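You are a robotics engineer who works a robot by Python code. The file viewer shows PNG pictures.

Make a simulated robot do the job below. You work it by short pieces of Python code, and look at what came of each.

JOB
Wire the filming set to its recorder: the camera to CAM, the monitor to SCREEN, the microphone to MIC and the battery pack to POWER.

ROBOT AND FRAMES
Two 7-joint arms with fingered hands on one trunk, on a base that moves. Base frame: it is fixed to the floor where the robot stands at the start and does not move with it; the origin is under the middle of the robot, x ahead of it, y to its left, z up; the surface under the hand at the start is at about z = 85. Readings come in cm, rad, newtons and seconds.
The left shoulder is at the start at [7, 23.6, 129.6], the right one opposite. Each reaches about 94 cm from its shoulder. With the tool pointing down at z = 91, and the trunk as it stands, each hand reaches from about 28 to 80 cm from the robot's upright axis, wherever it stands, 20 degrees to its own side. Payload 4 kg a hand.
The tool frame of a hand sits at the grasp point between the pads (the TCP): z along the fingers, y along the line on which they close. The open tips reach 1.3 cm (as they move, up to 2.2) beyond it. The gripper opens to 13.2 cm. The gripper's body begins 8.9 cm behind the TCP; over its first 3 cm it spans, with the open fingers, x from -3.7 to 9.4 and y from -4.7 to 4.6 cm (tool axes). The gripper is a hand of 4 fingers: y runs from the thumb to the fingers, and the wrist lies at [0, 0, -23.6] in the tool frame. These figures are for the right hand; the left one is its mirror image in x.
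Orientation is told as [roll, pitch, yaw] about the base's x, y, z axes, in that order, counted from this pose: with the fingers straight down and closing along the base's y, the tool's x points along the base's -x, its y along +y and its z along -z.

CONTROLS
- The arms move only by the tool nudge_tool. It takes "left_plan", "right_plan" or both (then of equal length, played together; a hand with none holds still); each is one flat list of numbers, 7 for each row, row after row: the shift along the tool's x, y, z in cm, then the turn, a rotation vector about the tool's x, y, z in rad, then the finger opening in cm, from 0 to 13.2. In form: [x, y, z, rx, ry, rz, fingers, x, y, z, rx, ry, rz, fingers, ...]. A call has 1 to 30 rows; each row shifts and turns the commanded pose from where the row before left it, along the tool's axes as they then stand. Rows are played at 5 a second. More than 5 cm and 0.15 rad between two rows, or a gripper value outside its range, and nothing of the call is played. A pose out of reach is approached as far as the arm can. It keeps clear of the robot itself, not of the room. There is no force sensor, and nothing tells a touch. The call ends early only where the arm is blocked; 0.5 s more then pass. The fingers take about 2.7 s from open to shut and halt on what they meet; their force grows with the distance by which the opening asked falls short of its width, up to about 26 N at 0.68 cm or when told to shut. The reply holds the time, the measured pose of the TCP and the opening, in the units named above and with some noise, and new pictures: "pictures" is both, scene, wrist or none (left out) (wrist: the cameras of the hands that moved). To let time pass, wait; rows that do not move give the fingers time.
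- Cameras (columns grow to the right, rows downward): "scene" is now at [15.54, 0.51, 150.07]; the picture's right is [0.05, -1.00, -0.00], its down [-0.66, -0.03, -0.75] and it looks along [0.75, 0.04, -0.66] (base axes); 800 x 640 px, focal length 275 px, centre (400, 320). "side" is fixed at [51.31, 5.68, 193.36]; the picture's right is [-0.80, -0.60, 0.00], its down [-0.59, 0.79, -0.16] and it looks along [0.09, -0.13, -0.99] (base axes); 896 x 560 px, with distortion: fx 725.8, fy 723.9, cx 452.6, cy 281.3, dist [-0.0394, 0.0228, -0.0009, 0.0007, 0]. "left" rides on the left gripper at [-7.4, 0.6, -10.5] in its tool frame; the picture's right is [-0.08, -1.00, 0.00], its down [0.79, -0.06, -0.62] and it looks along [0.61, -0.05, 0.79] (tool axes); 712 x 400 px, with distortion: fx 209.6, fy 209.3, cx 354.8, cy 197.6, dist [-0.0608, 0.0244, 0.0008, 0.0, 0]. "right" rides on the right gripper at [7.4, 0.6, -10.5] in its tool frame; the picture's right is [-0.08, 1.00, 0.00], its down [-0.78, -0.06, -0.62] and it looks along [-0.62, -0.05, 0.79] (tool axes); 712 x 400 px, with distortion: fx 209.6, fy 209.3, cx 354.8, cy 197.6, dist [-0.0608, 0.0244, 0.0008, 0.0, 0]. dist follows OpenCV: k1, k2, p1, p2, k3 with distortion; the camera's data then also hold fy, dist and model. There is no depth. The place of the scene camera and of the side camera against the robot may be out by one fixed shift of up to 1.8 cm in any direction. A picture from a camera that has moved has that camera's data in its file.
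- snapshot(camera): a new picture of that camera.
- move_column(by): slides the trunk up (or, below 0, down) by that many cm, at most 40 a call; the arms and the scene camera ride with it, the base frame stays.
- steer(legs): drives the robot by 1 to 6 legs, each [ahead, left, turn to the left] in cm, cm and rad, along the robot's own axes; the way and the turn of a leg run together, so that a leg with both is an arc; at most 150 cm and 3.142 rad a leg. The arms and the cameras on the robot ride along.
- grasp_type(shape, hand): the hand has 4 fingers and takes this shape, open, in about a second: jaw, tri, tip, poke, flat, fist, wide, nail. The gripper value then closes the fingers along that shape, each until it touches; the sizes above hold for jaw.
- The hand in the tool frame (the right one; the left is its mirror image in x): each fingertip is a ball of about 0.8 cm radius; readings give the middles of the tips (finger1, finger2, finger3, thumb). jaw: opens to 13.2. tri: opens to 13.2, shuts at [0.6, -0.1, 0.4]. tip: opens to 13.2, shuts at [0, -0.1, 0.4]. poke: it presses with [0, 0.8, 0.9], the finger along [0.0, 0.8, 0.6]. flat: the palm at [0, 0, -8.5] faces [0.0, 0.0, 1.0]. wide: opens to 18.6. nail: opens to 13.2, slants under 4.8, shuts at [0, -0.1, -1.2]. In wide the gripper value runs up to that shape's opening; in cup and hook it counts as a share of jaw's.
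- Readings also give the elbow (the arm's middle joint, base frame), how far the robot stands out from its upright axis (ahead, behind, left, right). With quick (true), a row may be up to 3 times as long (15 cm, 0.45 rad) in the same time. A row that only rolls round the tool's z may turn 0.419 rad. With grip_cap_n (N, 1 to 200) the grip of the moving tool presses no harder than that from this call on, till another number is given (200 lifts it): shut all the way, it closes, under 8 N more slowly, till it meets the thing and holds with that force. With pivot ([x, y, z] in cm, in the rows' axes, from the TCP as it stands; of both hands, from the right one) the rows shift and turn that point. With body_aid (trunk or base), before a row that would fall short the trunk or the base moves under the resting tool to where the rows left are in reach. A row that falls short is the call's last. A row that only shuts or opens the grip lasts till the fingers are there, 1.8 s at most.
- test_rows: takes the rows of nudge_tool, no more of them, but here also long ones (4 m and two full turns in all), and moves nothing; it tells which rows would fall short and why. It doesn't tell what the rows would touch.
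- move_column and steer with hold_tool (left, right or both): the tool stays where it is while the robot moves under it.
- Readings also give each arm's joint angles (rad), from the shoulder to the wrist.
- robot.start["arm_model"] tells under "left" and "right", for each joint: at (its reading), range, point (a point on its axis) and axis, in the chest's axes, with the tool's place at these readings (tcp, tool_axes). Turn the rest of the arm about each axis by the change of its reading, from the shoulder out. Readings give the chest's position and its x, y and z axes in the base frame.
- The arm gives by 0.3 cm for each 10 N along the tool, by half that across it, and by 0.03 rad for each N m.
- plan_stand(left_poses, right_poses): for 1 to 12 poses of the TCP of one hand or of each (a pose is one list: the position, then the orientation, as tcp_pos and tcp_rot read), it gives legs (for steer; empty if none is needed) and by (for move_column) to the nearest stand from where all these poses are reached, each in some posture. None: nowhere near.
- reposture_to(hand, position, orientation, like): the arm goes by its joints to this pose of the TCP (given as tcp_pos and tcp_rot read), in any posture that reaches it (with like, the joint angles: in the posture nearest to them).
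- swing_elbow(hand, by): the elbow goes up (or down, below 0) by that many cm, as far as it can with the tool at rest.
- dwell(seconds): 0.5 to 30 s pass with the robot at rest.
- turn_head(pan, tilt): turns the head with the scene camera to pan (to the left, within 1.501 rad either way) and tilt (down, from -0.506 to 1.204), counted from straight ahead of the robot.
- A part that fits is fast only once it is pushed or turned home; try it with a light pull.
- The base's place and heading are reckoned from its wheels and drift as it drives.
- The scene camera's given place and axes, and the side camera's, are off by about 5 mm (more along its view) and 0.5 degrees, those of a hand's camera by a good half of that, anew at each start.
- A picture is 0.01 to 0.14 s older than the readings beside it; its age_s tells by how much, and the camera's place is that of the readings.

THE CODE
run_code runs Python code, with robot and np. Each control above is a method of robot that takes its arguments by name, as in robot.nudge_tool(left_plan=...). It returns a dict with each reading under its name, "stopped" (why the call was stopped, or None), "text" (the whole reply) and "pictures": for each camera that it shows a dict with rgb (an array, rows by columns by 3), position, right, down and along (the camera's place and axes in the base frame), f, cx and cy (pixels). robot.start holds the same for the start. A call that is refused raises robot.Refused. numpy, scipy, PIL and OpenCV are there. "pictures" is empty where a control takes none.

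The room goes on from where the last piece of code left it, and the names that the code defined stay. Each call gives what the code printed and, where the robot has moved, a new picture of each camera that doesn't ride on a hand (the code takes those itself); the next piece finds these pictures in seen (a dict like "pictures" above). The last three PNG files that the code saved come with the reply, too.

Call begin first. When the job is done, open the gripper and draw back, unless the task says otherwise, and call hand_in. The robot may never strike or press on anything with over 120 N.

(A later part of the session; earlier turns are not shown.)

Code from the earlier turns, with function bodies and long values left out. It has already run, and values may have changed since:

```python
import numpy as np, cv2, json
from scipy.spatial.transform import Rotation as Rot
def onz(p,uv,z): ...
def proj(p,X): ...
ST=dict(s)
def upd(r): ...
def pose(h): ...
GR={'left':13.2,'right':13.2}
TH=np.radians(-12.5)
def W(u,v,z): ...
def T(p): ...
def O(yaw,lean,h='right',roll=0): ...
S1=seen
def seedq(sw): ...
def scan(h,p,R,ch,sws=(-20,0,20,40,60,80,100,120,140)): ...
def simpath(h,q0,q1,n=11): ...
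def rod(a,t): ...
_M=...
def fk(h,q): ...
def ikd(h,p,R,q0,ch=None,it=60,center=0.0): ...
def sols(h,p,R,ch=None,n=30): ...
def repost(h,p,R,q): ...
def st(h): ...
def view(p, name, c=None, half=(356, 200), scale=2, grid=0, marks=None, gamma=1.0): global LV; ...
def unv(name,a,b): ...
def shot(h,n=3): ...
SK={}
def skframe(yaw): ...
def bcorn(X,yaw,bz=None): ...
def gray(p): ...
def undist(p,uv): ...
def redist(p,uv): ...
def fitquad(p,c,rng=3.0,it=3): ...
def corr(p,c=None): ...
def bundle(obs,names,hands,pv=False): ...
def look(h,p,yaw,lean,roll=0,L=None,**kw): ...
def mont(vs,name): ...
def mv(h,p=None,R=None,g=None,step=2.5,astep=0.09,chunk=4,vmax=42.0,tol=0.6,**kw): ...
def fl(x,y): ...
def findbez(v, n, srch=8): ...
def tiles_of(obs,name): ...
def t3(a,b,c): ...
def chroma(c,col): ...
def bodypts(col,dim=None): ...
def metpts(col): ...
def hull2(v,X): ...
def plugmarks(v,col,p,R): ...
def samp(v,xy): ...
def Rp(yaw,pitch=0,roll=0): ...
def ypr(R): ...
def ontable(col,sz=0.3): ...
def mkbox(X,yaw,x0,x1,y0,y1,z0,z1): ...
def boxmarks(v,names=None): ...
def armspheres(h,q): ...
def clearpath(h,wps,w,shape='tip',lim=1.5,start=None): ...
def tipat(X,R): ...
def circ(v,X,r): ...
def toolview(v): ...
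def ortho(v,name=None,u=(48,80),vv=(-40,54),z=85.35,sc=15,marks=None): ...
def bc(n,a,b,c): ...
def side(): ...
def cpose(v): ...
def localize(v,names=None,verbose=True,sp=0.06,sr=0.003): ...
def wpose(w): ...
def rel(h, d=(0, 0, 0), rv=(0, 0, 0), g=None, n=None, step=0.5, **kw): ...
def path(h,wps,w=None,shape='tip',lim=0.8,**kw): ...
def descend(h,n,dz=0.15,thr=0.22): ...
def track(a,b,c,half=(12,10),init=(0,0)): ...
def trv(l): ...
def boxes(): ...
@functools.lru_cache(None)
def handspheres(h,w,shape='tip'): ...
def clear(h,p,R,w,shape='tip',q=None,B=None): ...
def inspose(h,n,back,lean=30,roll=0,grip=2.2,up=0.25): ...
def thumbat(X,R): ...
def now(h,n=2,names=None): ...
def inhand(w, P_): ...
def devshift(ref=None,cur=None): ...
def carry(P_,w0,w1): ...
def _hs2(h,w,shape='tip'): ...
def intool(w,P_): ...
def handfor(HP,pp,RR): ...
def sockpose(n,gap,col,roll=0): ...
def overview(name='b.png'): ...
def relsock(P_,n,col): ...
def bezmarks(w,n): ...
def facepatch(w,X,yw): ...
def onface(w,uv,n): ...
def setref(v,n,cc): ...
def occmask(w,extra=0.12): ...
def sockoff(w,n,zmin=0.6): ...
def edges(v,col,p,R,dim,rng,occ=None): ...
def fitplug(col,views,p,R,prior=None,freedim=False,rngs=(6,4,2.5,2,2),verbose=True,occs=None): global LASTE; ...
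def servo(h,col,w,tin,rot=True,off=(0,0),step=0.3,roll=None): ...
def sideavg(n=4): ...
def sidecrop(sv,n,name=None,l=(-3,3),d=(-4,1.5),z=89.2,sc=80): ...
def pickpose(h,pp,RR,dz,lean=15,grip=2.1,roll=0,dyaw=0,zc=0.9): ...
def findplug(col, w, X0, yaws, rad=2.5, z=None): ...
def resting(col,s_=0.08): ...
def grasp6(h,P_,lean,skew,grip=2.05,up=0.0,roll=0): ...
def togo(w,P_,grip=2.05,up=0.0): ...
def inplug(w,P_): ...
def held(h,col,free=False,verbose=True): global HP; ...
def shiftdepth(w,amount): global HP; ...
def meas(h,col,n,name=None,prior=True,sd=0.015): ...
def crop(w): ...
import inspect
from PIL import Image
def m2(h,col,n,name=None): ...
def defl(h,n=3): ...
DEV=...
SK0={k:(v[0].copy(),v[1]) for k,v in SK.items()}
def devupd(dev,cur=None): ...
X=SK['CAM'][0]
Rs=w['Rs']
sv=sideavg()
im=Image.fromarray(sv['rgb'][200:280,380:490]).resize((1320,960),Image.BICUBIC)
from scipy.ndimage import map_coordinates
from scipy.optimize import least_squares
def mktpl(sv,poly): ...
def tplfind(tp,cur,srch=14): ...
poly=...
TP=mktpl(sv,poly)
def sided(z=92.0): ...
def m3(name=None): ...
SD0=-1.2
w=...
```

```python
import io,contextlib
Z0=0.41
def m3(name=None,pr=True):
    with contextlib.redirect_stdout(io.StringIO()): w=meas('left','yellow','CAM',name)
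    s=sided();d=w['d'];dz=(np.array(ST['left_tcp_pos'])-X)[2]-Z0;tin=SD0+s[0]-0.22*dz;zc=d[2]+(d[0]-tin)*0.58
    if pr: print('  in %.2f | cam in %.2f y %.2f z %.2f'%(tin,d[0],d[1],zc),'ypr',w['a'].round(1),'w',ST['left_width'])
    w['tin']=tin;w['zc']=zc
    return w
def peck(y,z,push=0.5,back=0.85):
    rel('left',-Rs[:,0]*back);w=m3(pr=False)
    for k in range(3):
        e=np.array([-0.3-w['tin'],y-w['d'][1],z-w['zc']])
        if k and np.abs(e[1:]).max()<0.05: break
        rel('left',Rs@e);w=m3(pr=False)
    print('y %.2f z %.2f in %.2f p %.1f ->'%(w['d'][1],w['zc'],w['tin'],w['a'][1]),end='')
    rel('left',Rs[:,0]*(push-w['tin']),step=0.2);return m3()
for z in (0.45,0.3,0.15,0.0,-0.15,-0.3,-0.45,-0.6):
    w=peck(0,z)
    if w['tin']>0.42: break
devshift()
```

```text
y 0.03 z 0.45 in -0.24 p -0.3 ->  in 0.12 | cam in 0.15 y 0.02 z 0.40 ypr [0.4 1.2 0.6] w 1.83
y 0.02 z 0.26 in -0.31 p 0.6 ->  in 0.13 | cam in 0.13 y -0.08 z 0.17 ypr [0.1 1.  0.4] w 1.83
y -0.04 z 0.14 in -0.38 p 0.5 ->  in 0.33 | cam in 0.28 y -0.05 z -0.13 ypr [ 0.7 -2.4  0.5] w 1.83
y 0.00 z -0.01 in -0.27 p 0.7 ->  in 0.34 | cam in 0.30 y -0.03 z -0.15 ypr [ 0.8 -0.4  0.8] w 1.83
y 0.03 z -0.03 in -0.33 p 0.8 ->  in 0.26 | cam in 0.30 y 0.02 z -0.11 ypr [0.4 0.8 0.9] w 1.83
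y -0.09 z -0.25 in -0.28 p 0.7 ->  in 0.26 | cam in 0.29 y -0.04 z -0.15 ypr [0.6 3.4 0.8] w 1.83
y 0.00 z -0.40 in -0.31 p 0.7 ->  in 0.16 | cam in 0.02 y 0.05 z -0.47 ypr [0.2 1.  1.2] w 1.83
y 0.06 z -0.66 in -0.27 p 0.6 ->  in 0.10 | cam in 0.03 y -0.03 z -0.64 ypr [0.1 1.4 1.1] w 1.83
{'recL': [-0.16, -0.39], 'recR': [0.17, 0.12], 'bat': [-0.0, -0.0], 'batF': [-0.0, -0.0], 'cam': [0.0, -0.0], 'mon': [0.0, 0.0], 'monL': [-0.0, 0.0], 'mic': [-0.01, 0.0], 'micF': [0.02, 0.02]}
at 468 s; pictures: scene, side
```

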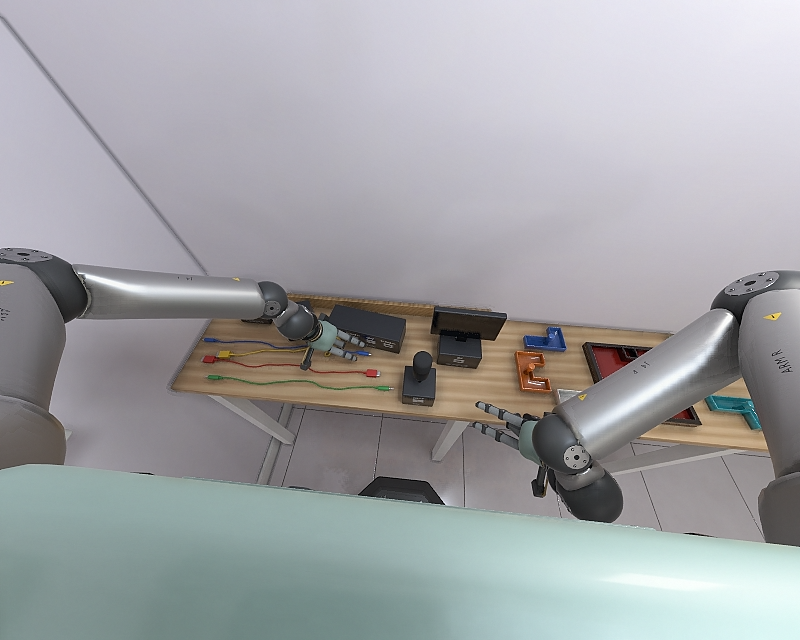

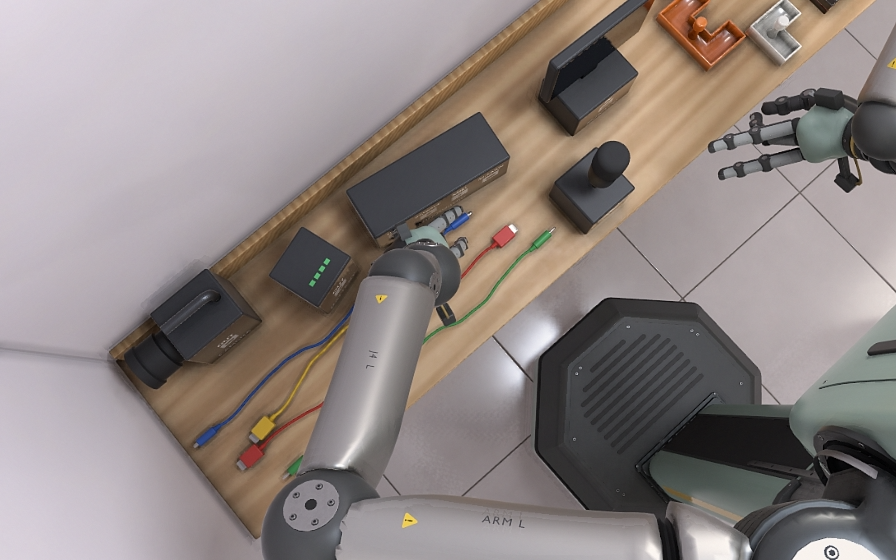

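```python
def turn(w,ax,deg):
    P_=w['P'];tip=P_[0]+P_[1][:,0]*0.85;rv=Rs[:,ax]*np.radians(deg);Q=Rot.from_rotvec(rv).as_matrix()
    rel('left',(Q-np.eye(3))@(w['p']-tip),rv)
def m4(pr=True,name=None):
    with contextlib.redirect_stdout(io.StringIO()): w=meas('left','yellow','CAM',name)
    d=w['d'];tip=w['P'][0]+w['P'][1][:,0]*.85
    p,R=pose('left');tr=((p+R@(w['R'].T@(tip-w['p'])))-X)@Rs
    w['tin']=(tr[0]+d[0])/2;w['zc']=d[2]+(d[0]-w['tin'])*.58
    if pr: print('  read in %.2f cam in %.2f y %.2f z %.2f  s(in if centred) %.2f'%(tr[0],d[0],d[1],w['zc'],d[0]+(d[2]+0.13)/.58),'ypr',w['a'].round(1),'w',ST['left_width'])
    return w
def peck2(y,z,push=0.55):
    w=m4(False)
    for k in range(3):
        e=np.array([-0.3-w['tin'],y-w['d'][1],z-w['zc']])
        if k and np.abs(e[1:]).max()<0.07: break
        rel('left',Rs@e);w=m4(False)
    print('y %.2f z %.2f in %.2f ypr %s ->'%(w['d'][1],w['zc'],w['tin'],w['a'].round(1)),end='')
    rel('left',Rs[:,0]*(push-w['tin']),step=0.2);return m4()
for dr in (-3,-3,9,3):
    rel('left',-Rs[:,0]*0.9);w=m4(False);turn(w,0,dr)
    w=peck2(-0.04,-0.13)
    if w['tin']>0.5: break
```

```text
y -0.07 z -0.14 in -0.21 ypr [-0.1  0.8 -2.2] ->  read in 0.35 cam in 0.36 y -0.05 z -0.14  s(in if centred) 0.33 ypr [ 0.7  0.8 -2.6] w 1.83
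y -0.05 z -0.18 in -0.32 ypr [-0.1  0.6 -4.8] ->  read in 0.34 cam in 0.34 y -0.11 z -0.18  s(in if centred) 0.26 ypr [-0.2  2.9 -5.2] w 1.83
y -0.06 z -0.14 in -0.37 ypr [-0.7  0.5  3.8] ->  read in 0.30 cam in 0.24 y -0.00 z -0.11  s(in if centred) 0.31 ypr [-0.5  2.2  4. ] w 1.83
y -0.10 z -0.16 in -0.33 ypr [-0.7  0.5  6.8] ->  read in 0.35 cam in 0.35 y -0.04 z -0.16  s(in if centred) 0.29 ypr [-0.4  2.7  7.1] w 1.83
at 491 s; pictures: scene, side
```

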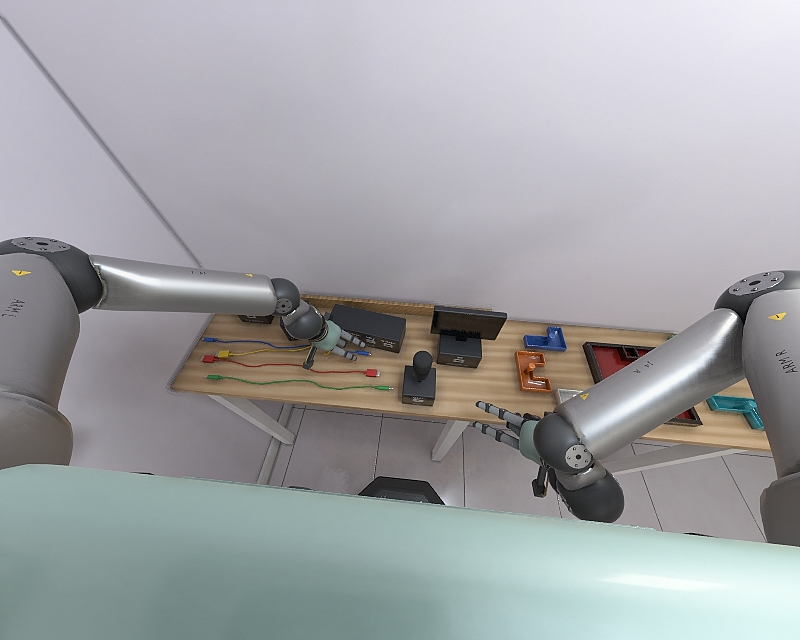

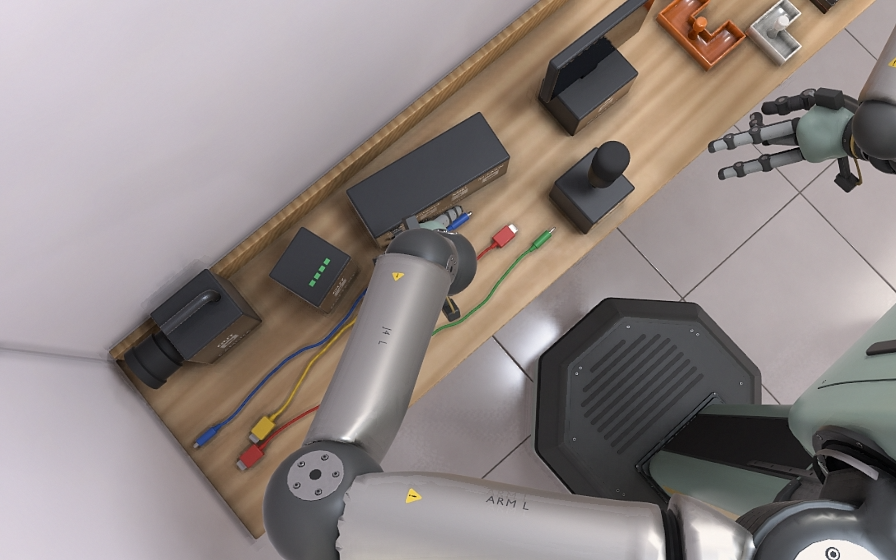

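```python
rel('left',-Rs[:,0]*1.2);w=m4();turn(w,0,-w['a'][2]);w=m4()
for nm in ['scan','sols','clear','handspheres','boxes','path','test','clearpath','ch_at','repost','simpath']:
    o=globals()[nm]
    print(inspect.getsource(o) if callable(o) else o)
st('right')
```

```text
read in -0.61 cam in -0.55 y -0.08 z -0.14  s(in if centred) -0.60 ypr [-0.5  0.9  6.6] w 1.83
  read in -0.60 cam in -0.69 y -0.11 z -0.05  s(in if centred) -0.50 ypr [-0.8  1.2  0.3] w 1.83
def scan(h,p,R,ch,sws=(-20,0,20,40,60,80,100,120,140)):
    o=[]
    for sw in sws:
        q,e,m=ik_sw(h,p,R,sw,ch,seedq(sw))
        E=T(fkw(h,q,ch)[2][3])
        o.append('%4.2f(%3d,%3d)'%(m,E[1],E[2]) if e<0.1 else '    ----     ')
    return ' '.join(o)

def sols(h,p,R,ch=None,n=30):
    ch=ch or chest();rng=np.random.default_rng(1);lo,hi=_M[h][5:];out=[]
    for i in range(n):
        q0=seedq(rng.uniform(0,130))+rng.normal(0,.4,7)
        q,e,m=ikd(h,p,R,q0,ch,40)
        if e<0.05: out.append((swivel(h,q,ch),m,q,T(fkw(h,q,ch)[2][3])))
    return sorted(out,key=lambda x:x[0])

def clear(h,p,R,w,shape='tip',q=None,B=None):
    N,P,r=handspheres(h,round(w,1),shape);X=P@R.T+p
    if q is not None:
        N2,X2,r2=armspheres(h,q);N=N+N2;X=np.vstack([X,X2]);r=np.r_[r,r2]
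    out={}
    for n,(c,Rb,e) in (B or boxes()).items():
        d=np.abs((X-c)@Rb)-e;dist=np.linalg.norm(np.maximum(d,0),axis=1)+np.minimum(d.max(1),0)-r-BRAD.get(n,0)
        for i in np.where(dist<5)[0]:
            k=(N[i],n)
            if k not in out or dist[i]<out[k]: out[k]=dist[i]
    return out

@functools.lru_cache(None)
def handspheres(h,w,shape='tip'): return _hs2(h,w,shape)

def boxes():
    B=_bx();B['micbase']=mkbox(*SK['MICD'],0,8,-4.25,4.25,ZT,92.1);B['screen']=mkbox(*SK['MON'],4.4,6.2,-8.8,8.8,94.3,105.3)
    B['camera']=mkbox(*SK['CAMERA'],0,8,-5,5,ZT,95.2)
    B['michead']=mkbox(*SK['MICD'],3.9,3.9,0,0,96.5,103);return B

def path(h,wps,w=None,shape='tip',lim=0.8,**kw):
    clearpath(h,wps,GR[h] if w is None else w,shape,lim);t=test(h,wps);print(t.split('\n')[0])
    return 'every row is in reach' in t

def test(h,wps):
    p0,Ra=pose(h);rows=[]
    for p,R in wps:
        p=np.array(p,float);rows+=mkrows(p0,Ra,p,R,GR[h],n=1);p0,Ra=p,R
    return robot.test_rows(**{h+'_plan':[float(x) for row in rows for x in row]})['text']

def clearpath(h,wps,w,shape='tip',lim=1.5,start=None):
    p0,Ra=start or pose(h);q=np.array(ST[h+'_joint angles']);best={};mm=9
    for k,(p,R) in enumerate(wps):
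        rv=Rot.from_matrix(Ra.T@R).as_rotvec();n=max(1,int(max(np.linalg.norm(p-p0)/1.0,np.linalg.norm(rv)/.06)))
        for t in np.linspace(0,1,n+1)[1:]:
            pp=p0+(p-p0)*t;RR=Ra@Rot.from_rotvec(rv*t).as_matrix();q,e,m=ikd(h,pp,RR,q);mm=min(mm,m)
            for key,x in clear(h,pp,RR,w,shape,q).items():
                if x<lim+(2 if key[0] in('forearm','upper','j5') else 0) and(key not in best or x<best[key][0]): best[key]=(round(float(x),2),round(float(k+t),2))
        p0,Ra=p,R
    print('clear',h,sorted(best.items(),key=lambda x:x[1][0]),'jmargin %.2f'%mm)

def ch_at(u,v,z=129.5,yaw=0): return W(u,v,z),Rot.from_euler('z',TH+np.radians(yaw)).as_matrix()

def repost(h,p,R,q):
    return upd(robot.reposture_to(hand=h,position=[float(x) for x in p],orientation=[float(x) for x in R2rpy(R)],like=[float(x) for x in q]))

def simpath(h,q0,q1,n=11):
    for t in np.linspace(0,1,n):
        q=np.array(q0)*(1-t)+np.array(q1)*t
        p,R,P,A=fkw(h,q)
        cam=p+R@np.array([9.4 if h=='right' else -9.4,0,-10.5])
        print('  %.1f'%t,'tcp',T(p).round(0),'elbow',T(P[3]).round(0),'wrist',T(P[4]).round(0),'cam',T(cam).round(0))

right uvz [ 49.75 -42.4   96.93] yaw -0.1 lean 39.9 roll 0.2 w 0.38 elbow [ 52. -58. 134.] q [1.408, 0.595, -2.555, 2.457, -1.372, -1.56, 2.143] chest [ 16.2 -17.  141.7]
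at 494 s; pictures: scene, side
```

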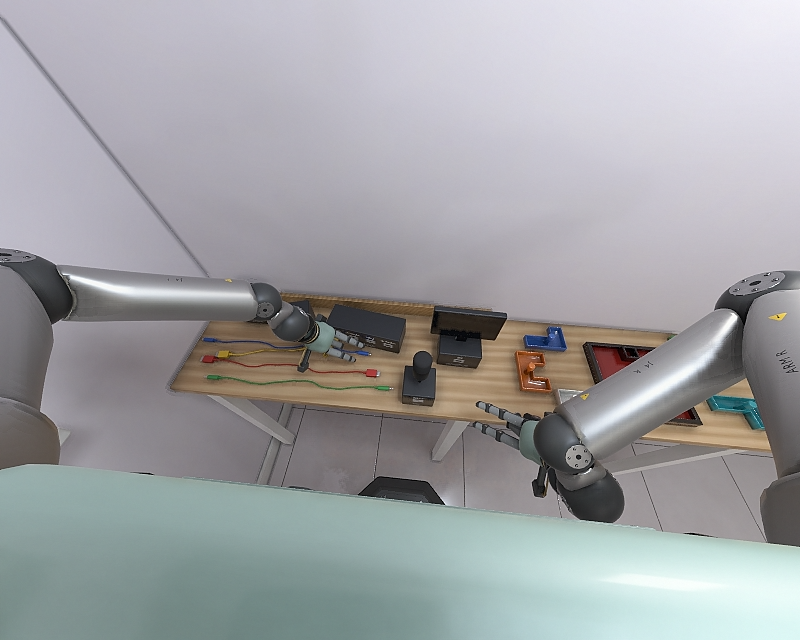

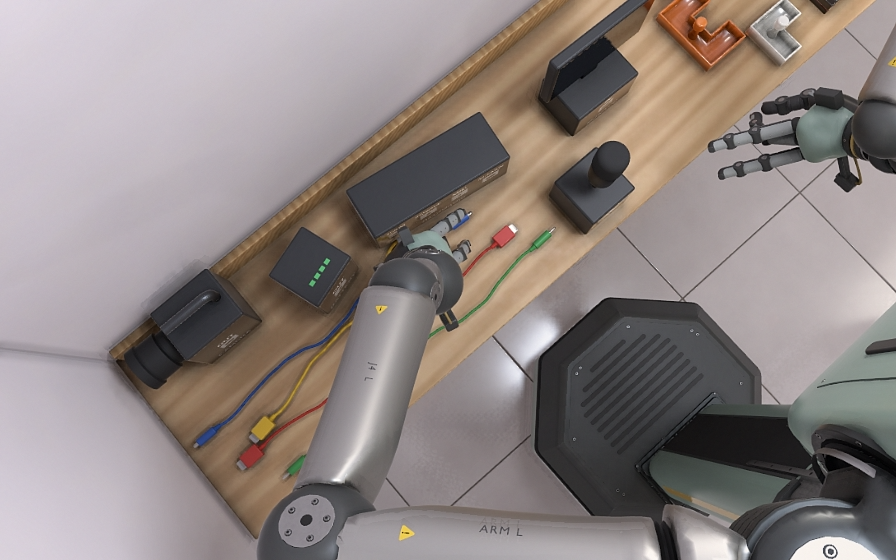

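```python
def handhand(pr,Rr,qr,shape='poke',wr=0.4,pl=None):
    p,R=pl or pose('left');N,P,r=handspheres('left',round(ST['left_width'],1),'held');A=P@R.T+p;N2,X2,r2=armspheres('left',np.array(ST['left_joint angles']));NA=N+N2;A=np.vstack([A,X2]);ra=np.r_[r,r2]
    N,P,r=handspheres('right',wr,shape);B=P@Rr.T+pr;N2,X2,r2=armspheres('right',qr);NB=N+N2;B=np.vstack([B,X2]);rb=np.r_[r,r2]
    D=np.linalg.norm(A[:,None]-B[None],axis=2)-ra[:,None]-rb[None];i,j=np.unravel_index(D.argmin(),D.shape);return round(D.min(),1),NA[i],NB[j]
qr=np.array(ST['right_joint angles'])
for v in (2,-1):
  for yaw in (45,65,80):
    for lean in (20,30):
        p=W(75.3,v,93);R=O(yaw,lean,'right')
        S=sols('right',p,R,n=8)
        if S:
            s=max(S,key=lambda x:x[1]);print(v,yaw,lean,'m %.2f'%s[1],s[2].round(2),s[3].round(0),handhand(p,R,s[2]),sorted([(round(x,1),k) for k,x in clear('right',p,R,0.4,'poke',s[2]).items() if x<2])[:4])
        else: print(v,yaw,lean,'none')
```

```text
2 45 20 m 0.18 [ 1.07 -0.22 -1.33  0.75 -1.   -0.57 -0.14] [ 52. -30. 127.] (np.float64(-0.4), 'f3', 'f1') [(np.float64(-0.6), ('thtip', 'rec')), (np.float64(0.2), ('th', 'rec')), (np.float64(1.3), ('f1', 'rec'))]
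2 45 30 m 0.35 [ 0.98 -0.05 -1.36  1.05 -0.8  -0.63 -0.17] [ 52. -35. 123.] (np.float64(-0.8), 'f3', 'f1') [(np.float64(-0.5), ('thtip', 'rec')), (np.float64(0.2), ('th', 'rec')), (np.float64(0.8), ('f1', 'rec')), (np.float64(1.8), ('f2', 'rec'))]
2 65 20 m 0.16 [ 1.13 -0.24 -1.39  0.64 -1.02 -0.33 -0.48] [ 53. -29. 128.] (np.float64(-0.3), 'f3', 'f1') [(np.float64(-0.6), ('thtip', 'rec')), (np.float64(0.2), ('th', 'rec')), (np.float64(1.2), ('f1', 'rec'))]
2 65 30 m 0.35 [ 1.04 -0.05 -1.38  0.94 -0.86 -0.35 -0.48] [ 53. -36. 125.] (np.float64(-0.5), 'f3', 'f1') [(np.float64(-0.5), ('thtip', 'rec')), (np.float64(0.2), ('th', 'rec')), (np.float64(0.7), ('f1', 'rec')), (np.float64(1.8), ('f2', 'rec'))]
2 80 20 m 0.09 [ 1.34 -0.31 -2.03  0.62 -0.82  0.29 -0.29] [ 54. -27. 133.] (np.float64(0.4), 'f3', 'f2') [(np.float64(-0.6), ('thtip', 'rec')), (np.float64(0.2), ('th', 'rec')), (np.float64(1.2), ('f1', 'rec'))]
2 80 30 m 0.30 [ 1.24 -0.11 -1.78  0.83 -0.76  0.1  -0.45] [ 55. -34. 130.] (np.float64(0.5), 'f3', 'f2') [(np.float64(-0.5), ('thtip', 'rec')), (np.float64(0.2), ('th', 'rec')), (np.float64(0.7), ('f1', 'rec')), (np.float64(1.8), ('f2', 'rec'))]
-1 45 20 m 0.28 [ 1.06 -0.12 -1.32  0.89 -1.03 -0.58 -0.11] [ 53. -33. 126.] (np.float64(0.2), 'f3', 'f1') [(np.float64(-0.6), ('thtip', 'rec')), (np.float64(0.2), ('th', 'rec')), (np.float64(1.2), ('f1', 'rec'))]
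-1 45 30 m 0.44 [ 0.97  0.04 -1.35  1.15 -0.82 -0.64 -0.16] [ 52. -39. 123.] (np.float64(0.0), 'f3', 'f1') [(np.float64(-0.5), ('thtip', 'rec')), (np.float64(0.2), ('th', 'rec')), (np.float64(0.7), ('f1', 'rec')), (np.float64(1.8), ('f2', 'rec'))]
-1 65 20 m 0.28 [ 1.11 -0.12 -1.38  0.8  -1.05 -0.36 -0.44] [ 54. -33. 127.] (np.float64(1.3), 'f3', 'f2') [(np.float64(-0.6), ('thtip', 'rec')), (np.float64(0.2), ('th', 'rec')), (np.float64(1.2), ('f1', 'rec'))]
-1 65 30 m 0.44 [ 1.03  0.04 -1.37  1.05 -0.87 -0.36 -0.47] [ 53. -39. 124.] (np.float64(1.4), 'f3', 'f2') [(np.float64(-0.5), ('thtip', 'rec')), (np.float64(0.2), ('th', 'rec')), (np.float64(0.7), ('f1', 'rec')), (np.float64(1.8), ('f2', 'rec'))]
-1 80 20 m 0.22 [ 1.29 -0.18 -1.8   0.74 -0.93  0.1  -0.45] [ 55. -31. 132.] (np.float64(1.5), 'f3', 'f3') [(np.float64(-0.6), ('thtip', 'rec')), (np.float64(0.2), ('th', 'rec')), (np.float64(1.2), ('f1', 'rec'))]
-1 80 30 m 0.39 [ 1.25 -0.01 -1.77  0.95 -0.75  0.08 -0.45] [ 56. -37. 130.] (np.float64(1.9), 'f3', 'f3') [(np.float64(-0.5), ('thtip', 'rec')), (np.float64(0.2), ('th', 'rec')), (np.float64(0.7), ('f1', 'rec')), (np.float64(1.8), ('f2', 'rec'))]
at 494 s; pictures: none, as the robot has not moved
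```

```python
upd(robot.grasp_type(shape='fist',hand='right'));print(ST['right_fingertips'],ST['right_width'])
GR['right']=ST['right_width']
Rf=O(75,25,'right')
wps=[(W(52,-38,114),O(10,35,'right')),(W(68,-12,114),O(60,28,'right')),(W(75.3,-1,104),Rf),(W(75.3,-1,98),Rf)]
print(path('right',wps,0.4,'poke'))
```

```text
[[2.28, -3.96, -9.93], [-0.01, 0.14, 0.81], [-2.28, -3.96, -10.24], [-0.02, -0.66, 0.23]] 0.0
clear right [] jmargin 0.00
right hand would fall short: row 1, 2, 3, 4 (row 1: joint 4, 5 at its end (1 is at the shoulder); short by 15.9 cm and 0.192 rad; another posture of the arm reaches the last pose; with body_aid the robot looks for a place from which the rows are in reach)
False
at 496 s; pictures: scene, side
```

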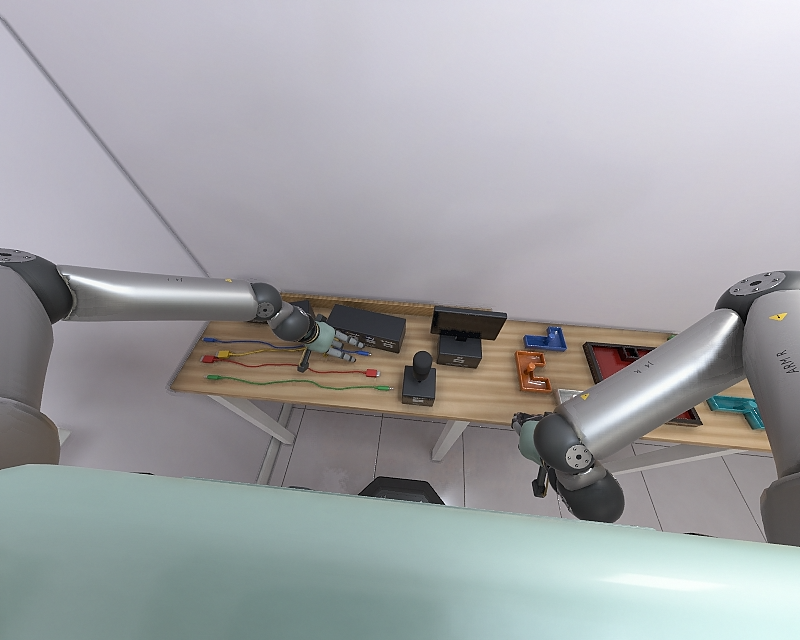

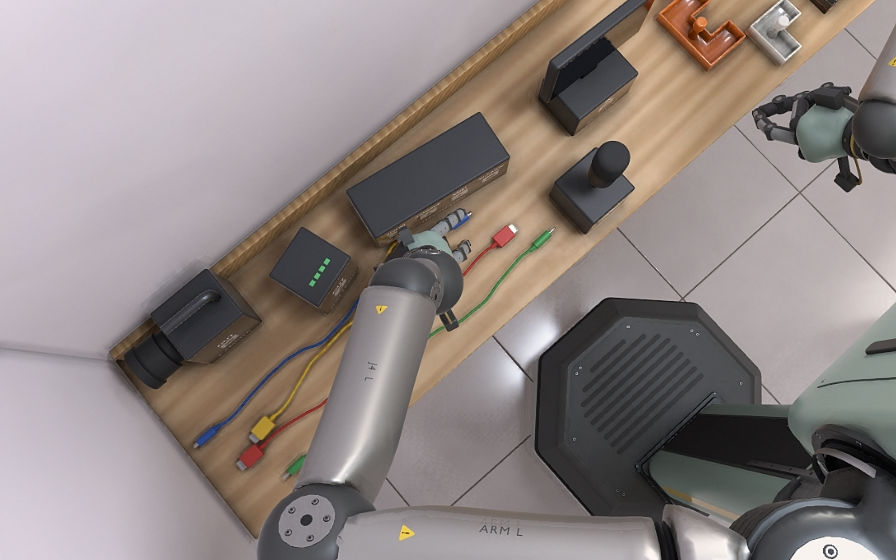

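```python
upd(robot.grasp_type(shape='jaw',hand='right'));print(ST['right_fingertips'],ST['right_width'])
upd(robot.grasp_type(shape='fist',hand='right'));upd(robot.dwell(seconds=1));print(ST['right_fingertips'],ST['right_width'])
GR['right']=ST['right_width']
wps=[(W(60,-41,104),O(5,32,'right')),(W(66,-34,113),O(25,25,'right')),(W(70,-12,114),O(60,25,'right')),(W(75.3,-1,104),Rf),(W(75.3,-1,98),Rf)]
print(path('right',wps,0.4,'poke'))
```

```text
[[2.28, 6.08, 0.99], [-0.03, 5.23, 1.27], [-2.32, 5.99, 1.03], [0.02, -6.99, 0.64]] 13.14
[[2.34, -3.89, -9.78], [-0.04, -0.27, 0.7], [-2.28, -4.03, -10.04], [0.0, -1.06, -0.02]] 0.0
clear right [] jmargin 0.00
right hand would fall short: row 1, 2, 3, 4 (row 1: joint 3, 5 at its end (1 is at the shoulder); short by 11.2 cm and 0.14 rad; another posture of the arm reaches the last pose; with body_aid the robot looks for a place from which the rows are in reach)
False
at 499 s; pictures: scene, side
```

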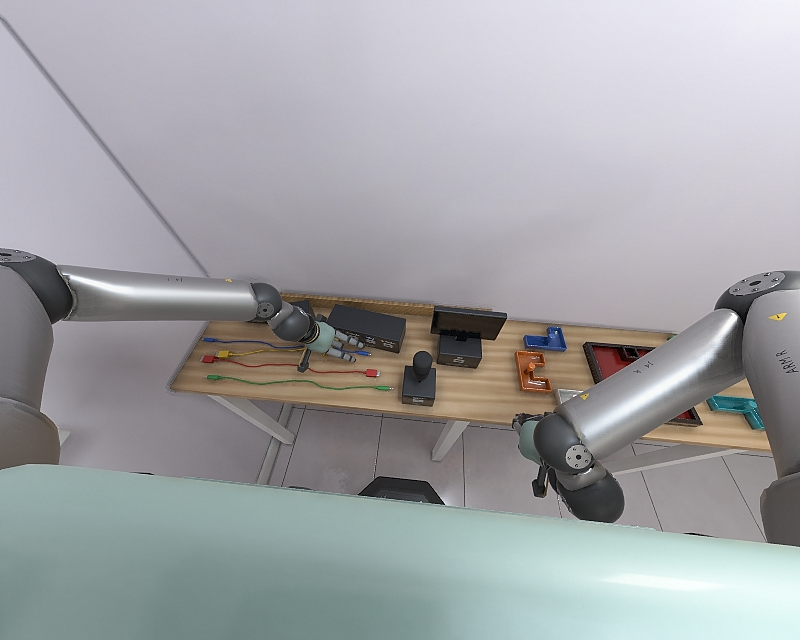

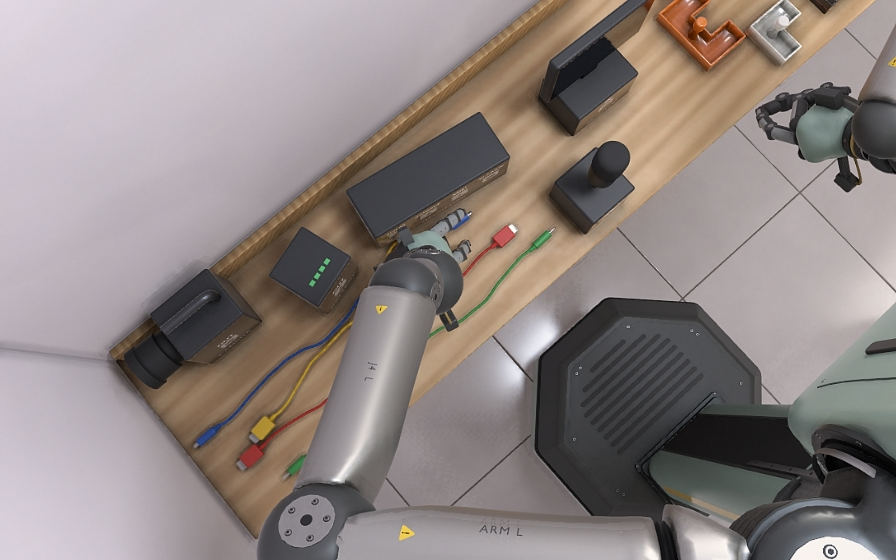

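```python
print(np.round(_M['right'][5],2),np.round(_M['right'][6],2))
qr=np.array(ST['right_joint angles'])
p1,R1=W(58,-34,112),O(45,25,'right')
S=sols('right',p1,R1,n=20)
for s in S[::2]: print(round(s[0]),round(s[1],2),s[2].round(2),s[3].round(0))
s=max(S,key=lambda x:x[1]);print(s[2]);simpath('right',qr,s[2])
```

```text
[-1.15 -0.4  -2.57  0.03 -1.47 -2.01 -3.  ] [2.97 2.57 2.57 2.51 1.47 2.01 3.  ]
73 0.0 [ 1.02  1.05 -0.95  2.45 -1.47 -0.29  0.47] [ 41. -69. 133.]
74 0.01 [ 1.03  1.06 -0.96  2.45 -1.46 -0.29  0.47] [ 41. -69. 133.]
74 0.01 [ 1.04  1.06 -0.98  2.45 -1.45 -0.28  0.47] [ 41. -69. 134.]
75 0.02 [ 1.04  1.06 -0.99  2.45 -1.45 -0.28  0.47] [ 41. -69. 134.]
77 0.06 [ 1.11  1.08 -1.06  2.45 -1.4  -0.28  0.47] [ 41. -70. 135.]
84 0.06 [ 1.33  1.12 -1.33  2.45 -1.28 -0.27  0.48] [ 41. -70. 138.]
93 0.06 [ 1.64  1.13 -1.7   2.46 -1.12 -0.25  0.49] [ 41. -70. 143.]
96 0.06 [ 1.71  1.12 -1.78  2.46 -1.09 -0.25  0.5 ] [ 41. -70. 144.]
98 0.06 [ 1.78  1.11 -1.87  2.46 -1.05 -0.24  0.5 ] [ 41. -70. 145.]
108 0.05 [ 2.06  1.05 -2.21  2.46 -0.88 -0.23  0.51] [ 41. -69. 149.]
[ 1.292  1.117 -1.286  2.451 -1.3   -0.268  0.48 ]
  0.0 tcp [ 49. -42.  97.] elbow [ 52. -58. 134.] wrist [ 39. -38. 119.] cam [ 35. -42.  99.]
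  0.1 tcp [ 50. -41.  97.] elbow [ 51. -60. 134.] wrist [ 41. -37. 121.] cam [ 36. -41. 100.]
  0.2 tcp [ 51. -40.  97.] elbow [ 50. -61. 135.] wrist [ 42. -37. 122.] cam [ 37. -41. 101.]
  0.3 tcp [ 51. -39.  98.] elbow [ 49. -62. 135.] wrist [ 44. -37. 124.] cam [ 38. -40. 102.]
  0.4 tcp [ 52. -38.  98.] elbow [ 48. -63. 135.] wrist [ 46. -37. 126.] cam [ 39. -40. 104.]
  0.5 tcp [ 53. -37. 100.] elbow [ 47. -65. 135.] wrist [ 47. -37. 128.] cam [ 40. -40. 105.]
  0.6 tcp [ 54. -36. 101.] elbow [ 46. -66. 136.] wrist [ 48. -38. 130.] cam [ 42. -40. 108.]
  0.7 tcp [ 55. -35. 103.] elbow [ 45. -67. 136.] wrist [ 49. -39. 133.] cam [ 44. -40. 110.]
  0.8 tcp [ 56. -35. 106.] elbow [ 44. -68. 137.] wrist [ 50. -41. 135.] cam [ 45. -41. 112.]
  0.9 tcp [ 57. -34. 109.] elbow [ 42. -69. 137.] wrist [ 51. -42. 138.] cam [ 47. -42. 115.]
  1.0 tcp [ 58. -34. 112.] elbow [ 41. -70. 138.] wrist [ 51. -44. 141.] cam [ 49. -43. 118.]
at 499 s; pictures: none, as the robot has not moved
```

```python
p1,R1=W(63,-31,113),O(50,22,'right')
S=sols('right',p1,R1,n=20);s=max(S,key=lambda x:x[1]);print(s[1],s[2]);simpath('right',qr,s[2])
repost('right',p1,R1,s[2]);st('right')
wps=[(W(70,-12,114),O(65,25,'right')),(W(75.3,-1,104),Rf),(W(75.3,-1,98),Rf)]
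print(path('right',wps,0.4,'poke'))
```

```text
0.26921087244046094 [ 1.66   0.941 -1.662  2.244 -1.173 -0.131  0.418]
  0.0 tcp [ 49. -42.  97.] elbow [ 52. -58. 134.] wrist [ 39. -38. 119.] cam [ 35. -42.  99.]
  0.1 tcp [ 51. -42.  97.] elbow [ 52. -59. 135.] wrist [ 41. -37. 121.] cam [ 37. -42.  99.]
  0.2 tcp [ 53. -42.  97.] elbow [ 51. -60. 136.] wrist [ 44. -37. 122.] cam [ 39. -42. 100.]
  0.3 tcp [ 54. -42.  97.] elbow [ 51. -61. 137.] wrist [ 46. -37. 124.] cam [ 41. -42. 102.]
  0.4 tcp [ 55. -41.  98.] elbow [ 50. -62. 138.] wrist [ 48. -37. 126.] cam [ 42. -42. 103.]
  0.5 tcp [ 57. -40.  99.] elbow [ 50. -62. 139.] wrist [ 50. -37. 128.] cam [ 44. -41. 105.]
  0.6 tcp [ 58. -38. 101.] elbow [ 49. -63. 140.] wrist [ 52. -37. 130.] cam [ 46. -41. 108.]
  0.7 tcp [ 60. -36. 103.] elbow [ 49. -64. 141.] wrist [ 53. -37. 133.] cam [ 48. -41. 110.]
  0.8 tcp [ 61. -35. 106.] elbow [ 48. -65. 142.] wrist [ 55. -38. 136.] cam [ 50. -41. 113.]
  0.9 tcp [ 62. -33. 109.] elbow [ 47. -66. 143.] wrist [ 56. -39. 139.] cam [ 53. -41. 116.]
  1.0 tcp [ 63. -31. 113.] elbow [ 46. -67. 144.] wrist [ 56. -40. 142.] cam [ 55. -41. 119.]
right uvz [ 63.14 -30.96 112.85] yaw 49.9 lean 21.9 roll 0.0 w 0.0 elbow [ 46. -67. 144.] q [1.658, 0.944, -1.662, 2.26, -1.178, -0.141, 0.428] chest [ 16.3 -16.9 142. ]
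clear right [] jmargin 0.29
every row is in reach
True
at 502 s; pictures: scene, side
```

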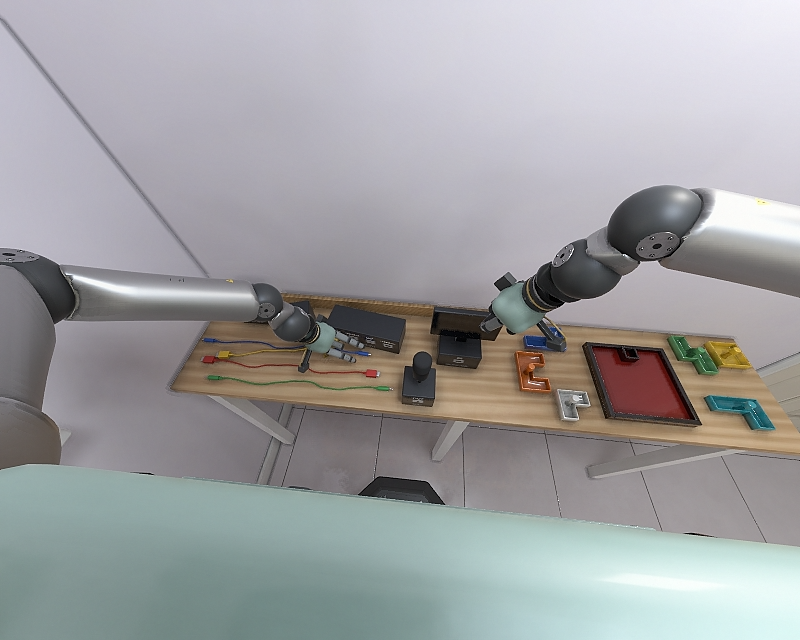

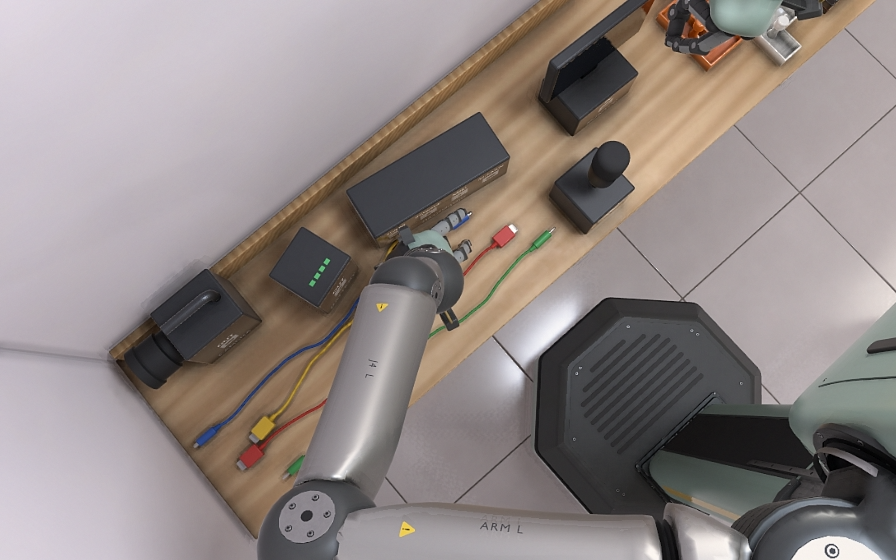

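```python
for p,R in wps: mv('right',p,R)
st('right');st('left');print(ST['right_fingertips'])
v=shot('right',2);Image.fromarray(np.ascontiguousarray(v['rgb'][::-1,::-1])).resize((1424,800),Image.LANCZOS).save('a0.png')
w=m4()
```

```text
right uvz [75.27 -1.04 98.15] yaw 74.9 lean 24.8 roll 0.2 w 0.0 elbow [ 57. -37. 135.] q [1.415, -0.009, -1.847, 1.105, -0.827, 0.051, -0.159] chest [ 16.4 -16.8 141.8]
left uvz [68.58  7.49 89.34] yaw -16.1 lean 21.3 roll -0.3 w 1.83 elbow [ 46.  32. 135.] q [1.347, 0.874, -2.053, 1.805, -0.609, -0.468, 0.461] chest [ 16.4 -16.8 141.8]
[[2.34, -3.89, -9.78], [-0.04, -0.27, 0.7], [-2.28, -4.03, -10.04], [0.0, -1.06, -0.02]]
  read in -0.63 cam in -0.68 y -0.07 z -0.06  s(in if centred) -0.53 ypr [-1.   1.1  0.3] w 1.83
at 508 s; pictures: scene, side, a0.png
```

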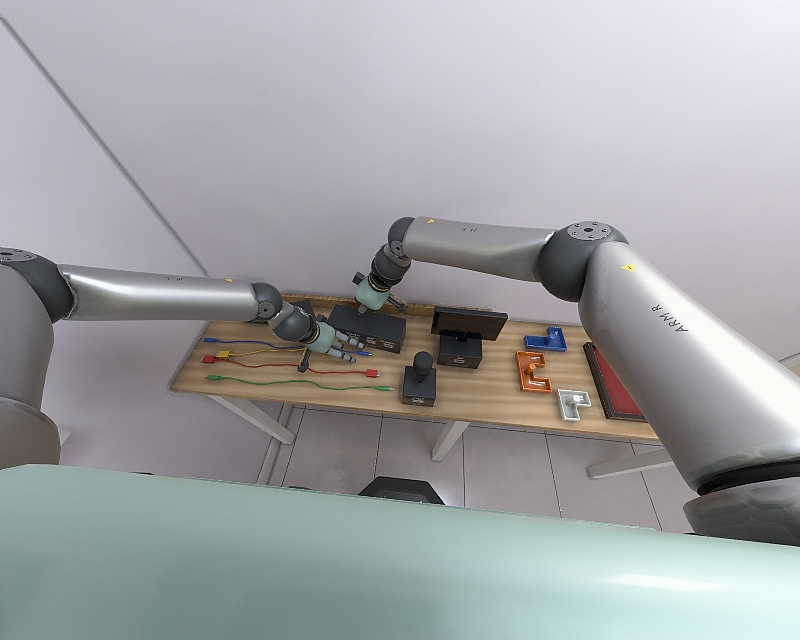

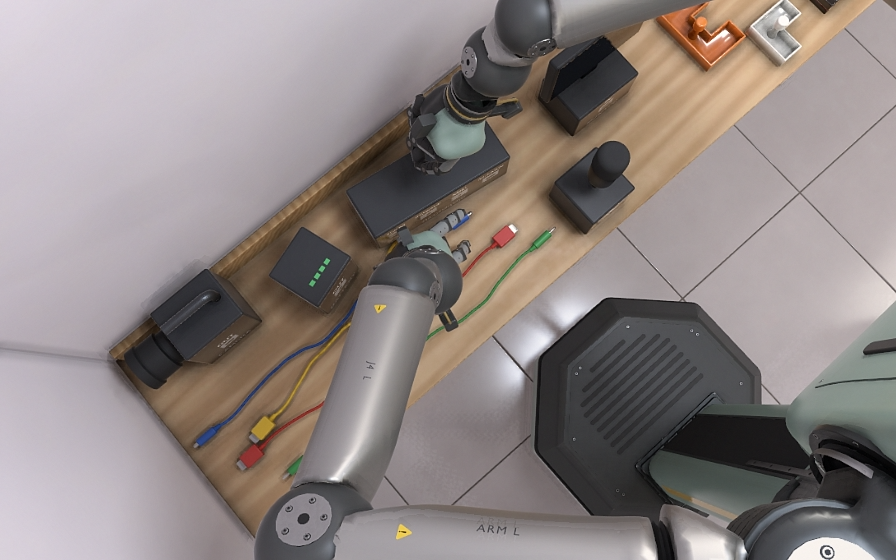

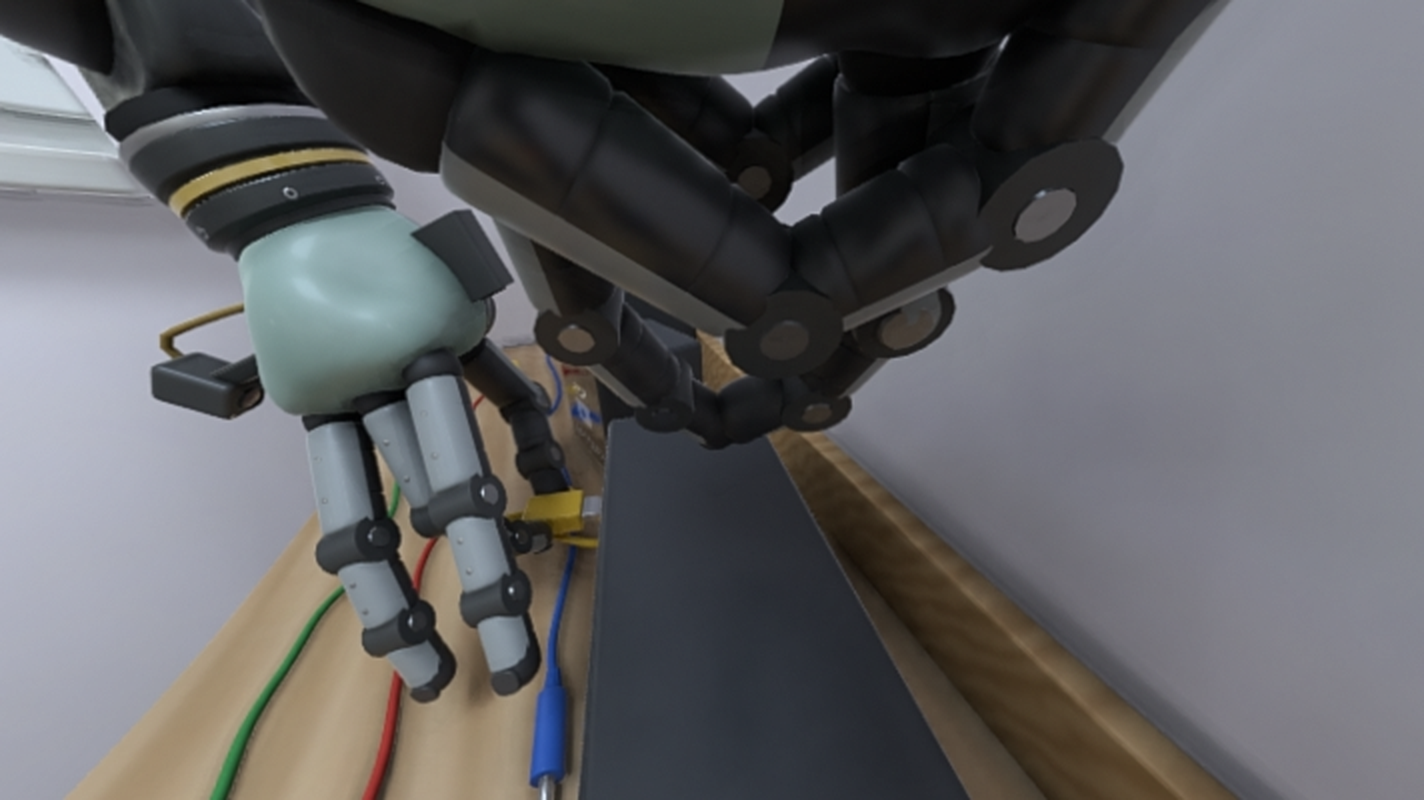

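```python
Rf=O(52,25,'right')
mv('right',W(75.0,0,96),Rf)
def rview(name,pt=None,half=(40,28),sc=16):
    v=shot('right',3);c=np.ravel(proj(corr(v),SK['CAM'][0] if pt is None else pt));view(v,name,(int(c[0]),int(c[1])),half,sc,0);return v
v=rview('a0.png')
w=m4()
rel('left',Rs@np.array([0.5-w['tin'],-0.04-w['d'][1],-0.12-w['zc']]),step=.2);w=m4()
v=rview('a1.png')
Image.fromarray(np.ascontiguousarray(v['rgb'][::-1,::-1])).resize((1424,800),Image.LANCZOS).save('a2.png')
```

```text
read in -0.64 cam in -0.68 y -0.08 z -0.06  s(in if centred) -0.53 ypr [-0.9  1.1  0.4] w 1.83
  read in 0.27 cam in 0.29 y 0.02 z -0.11  s(in if centred) 0.30 ypr [-0.8  3.2  0.3] w 1.83
at 512 s; pictures: scene, side, a0.png, a1.png, a2.png
```

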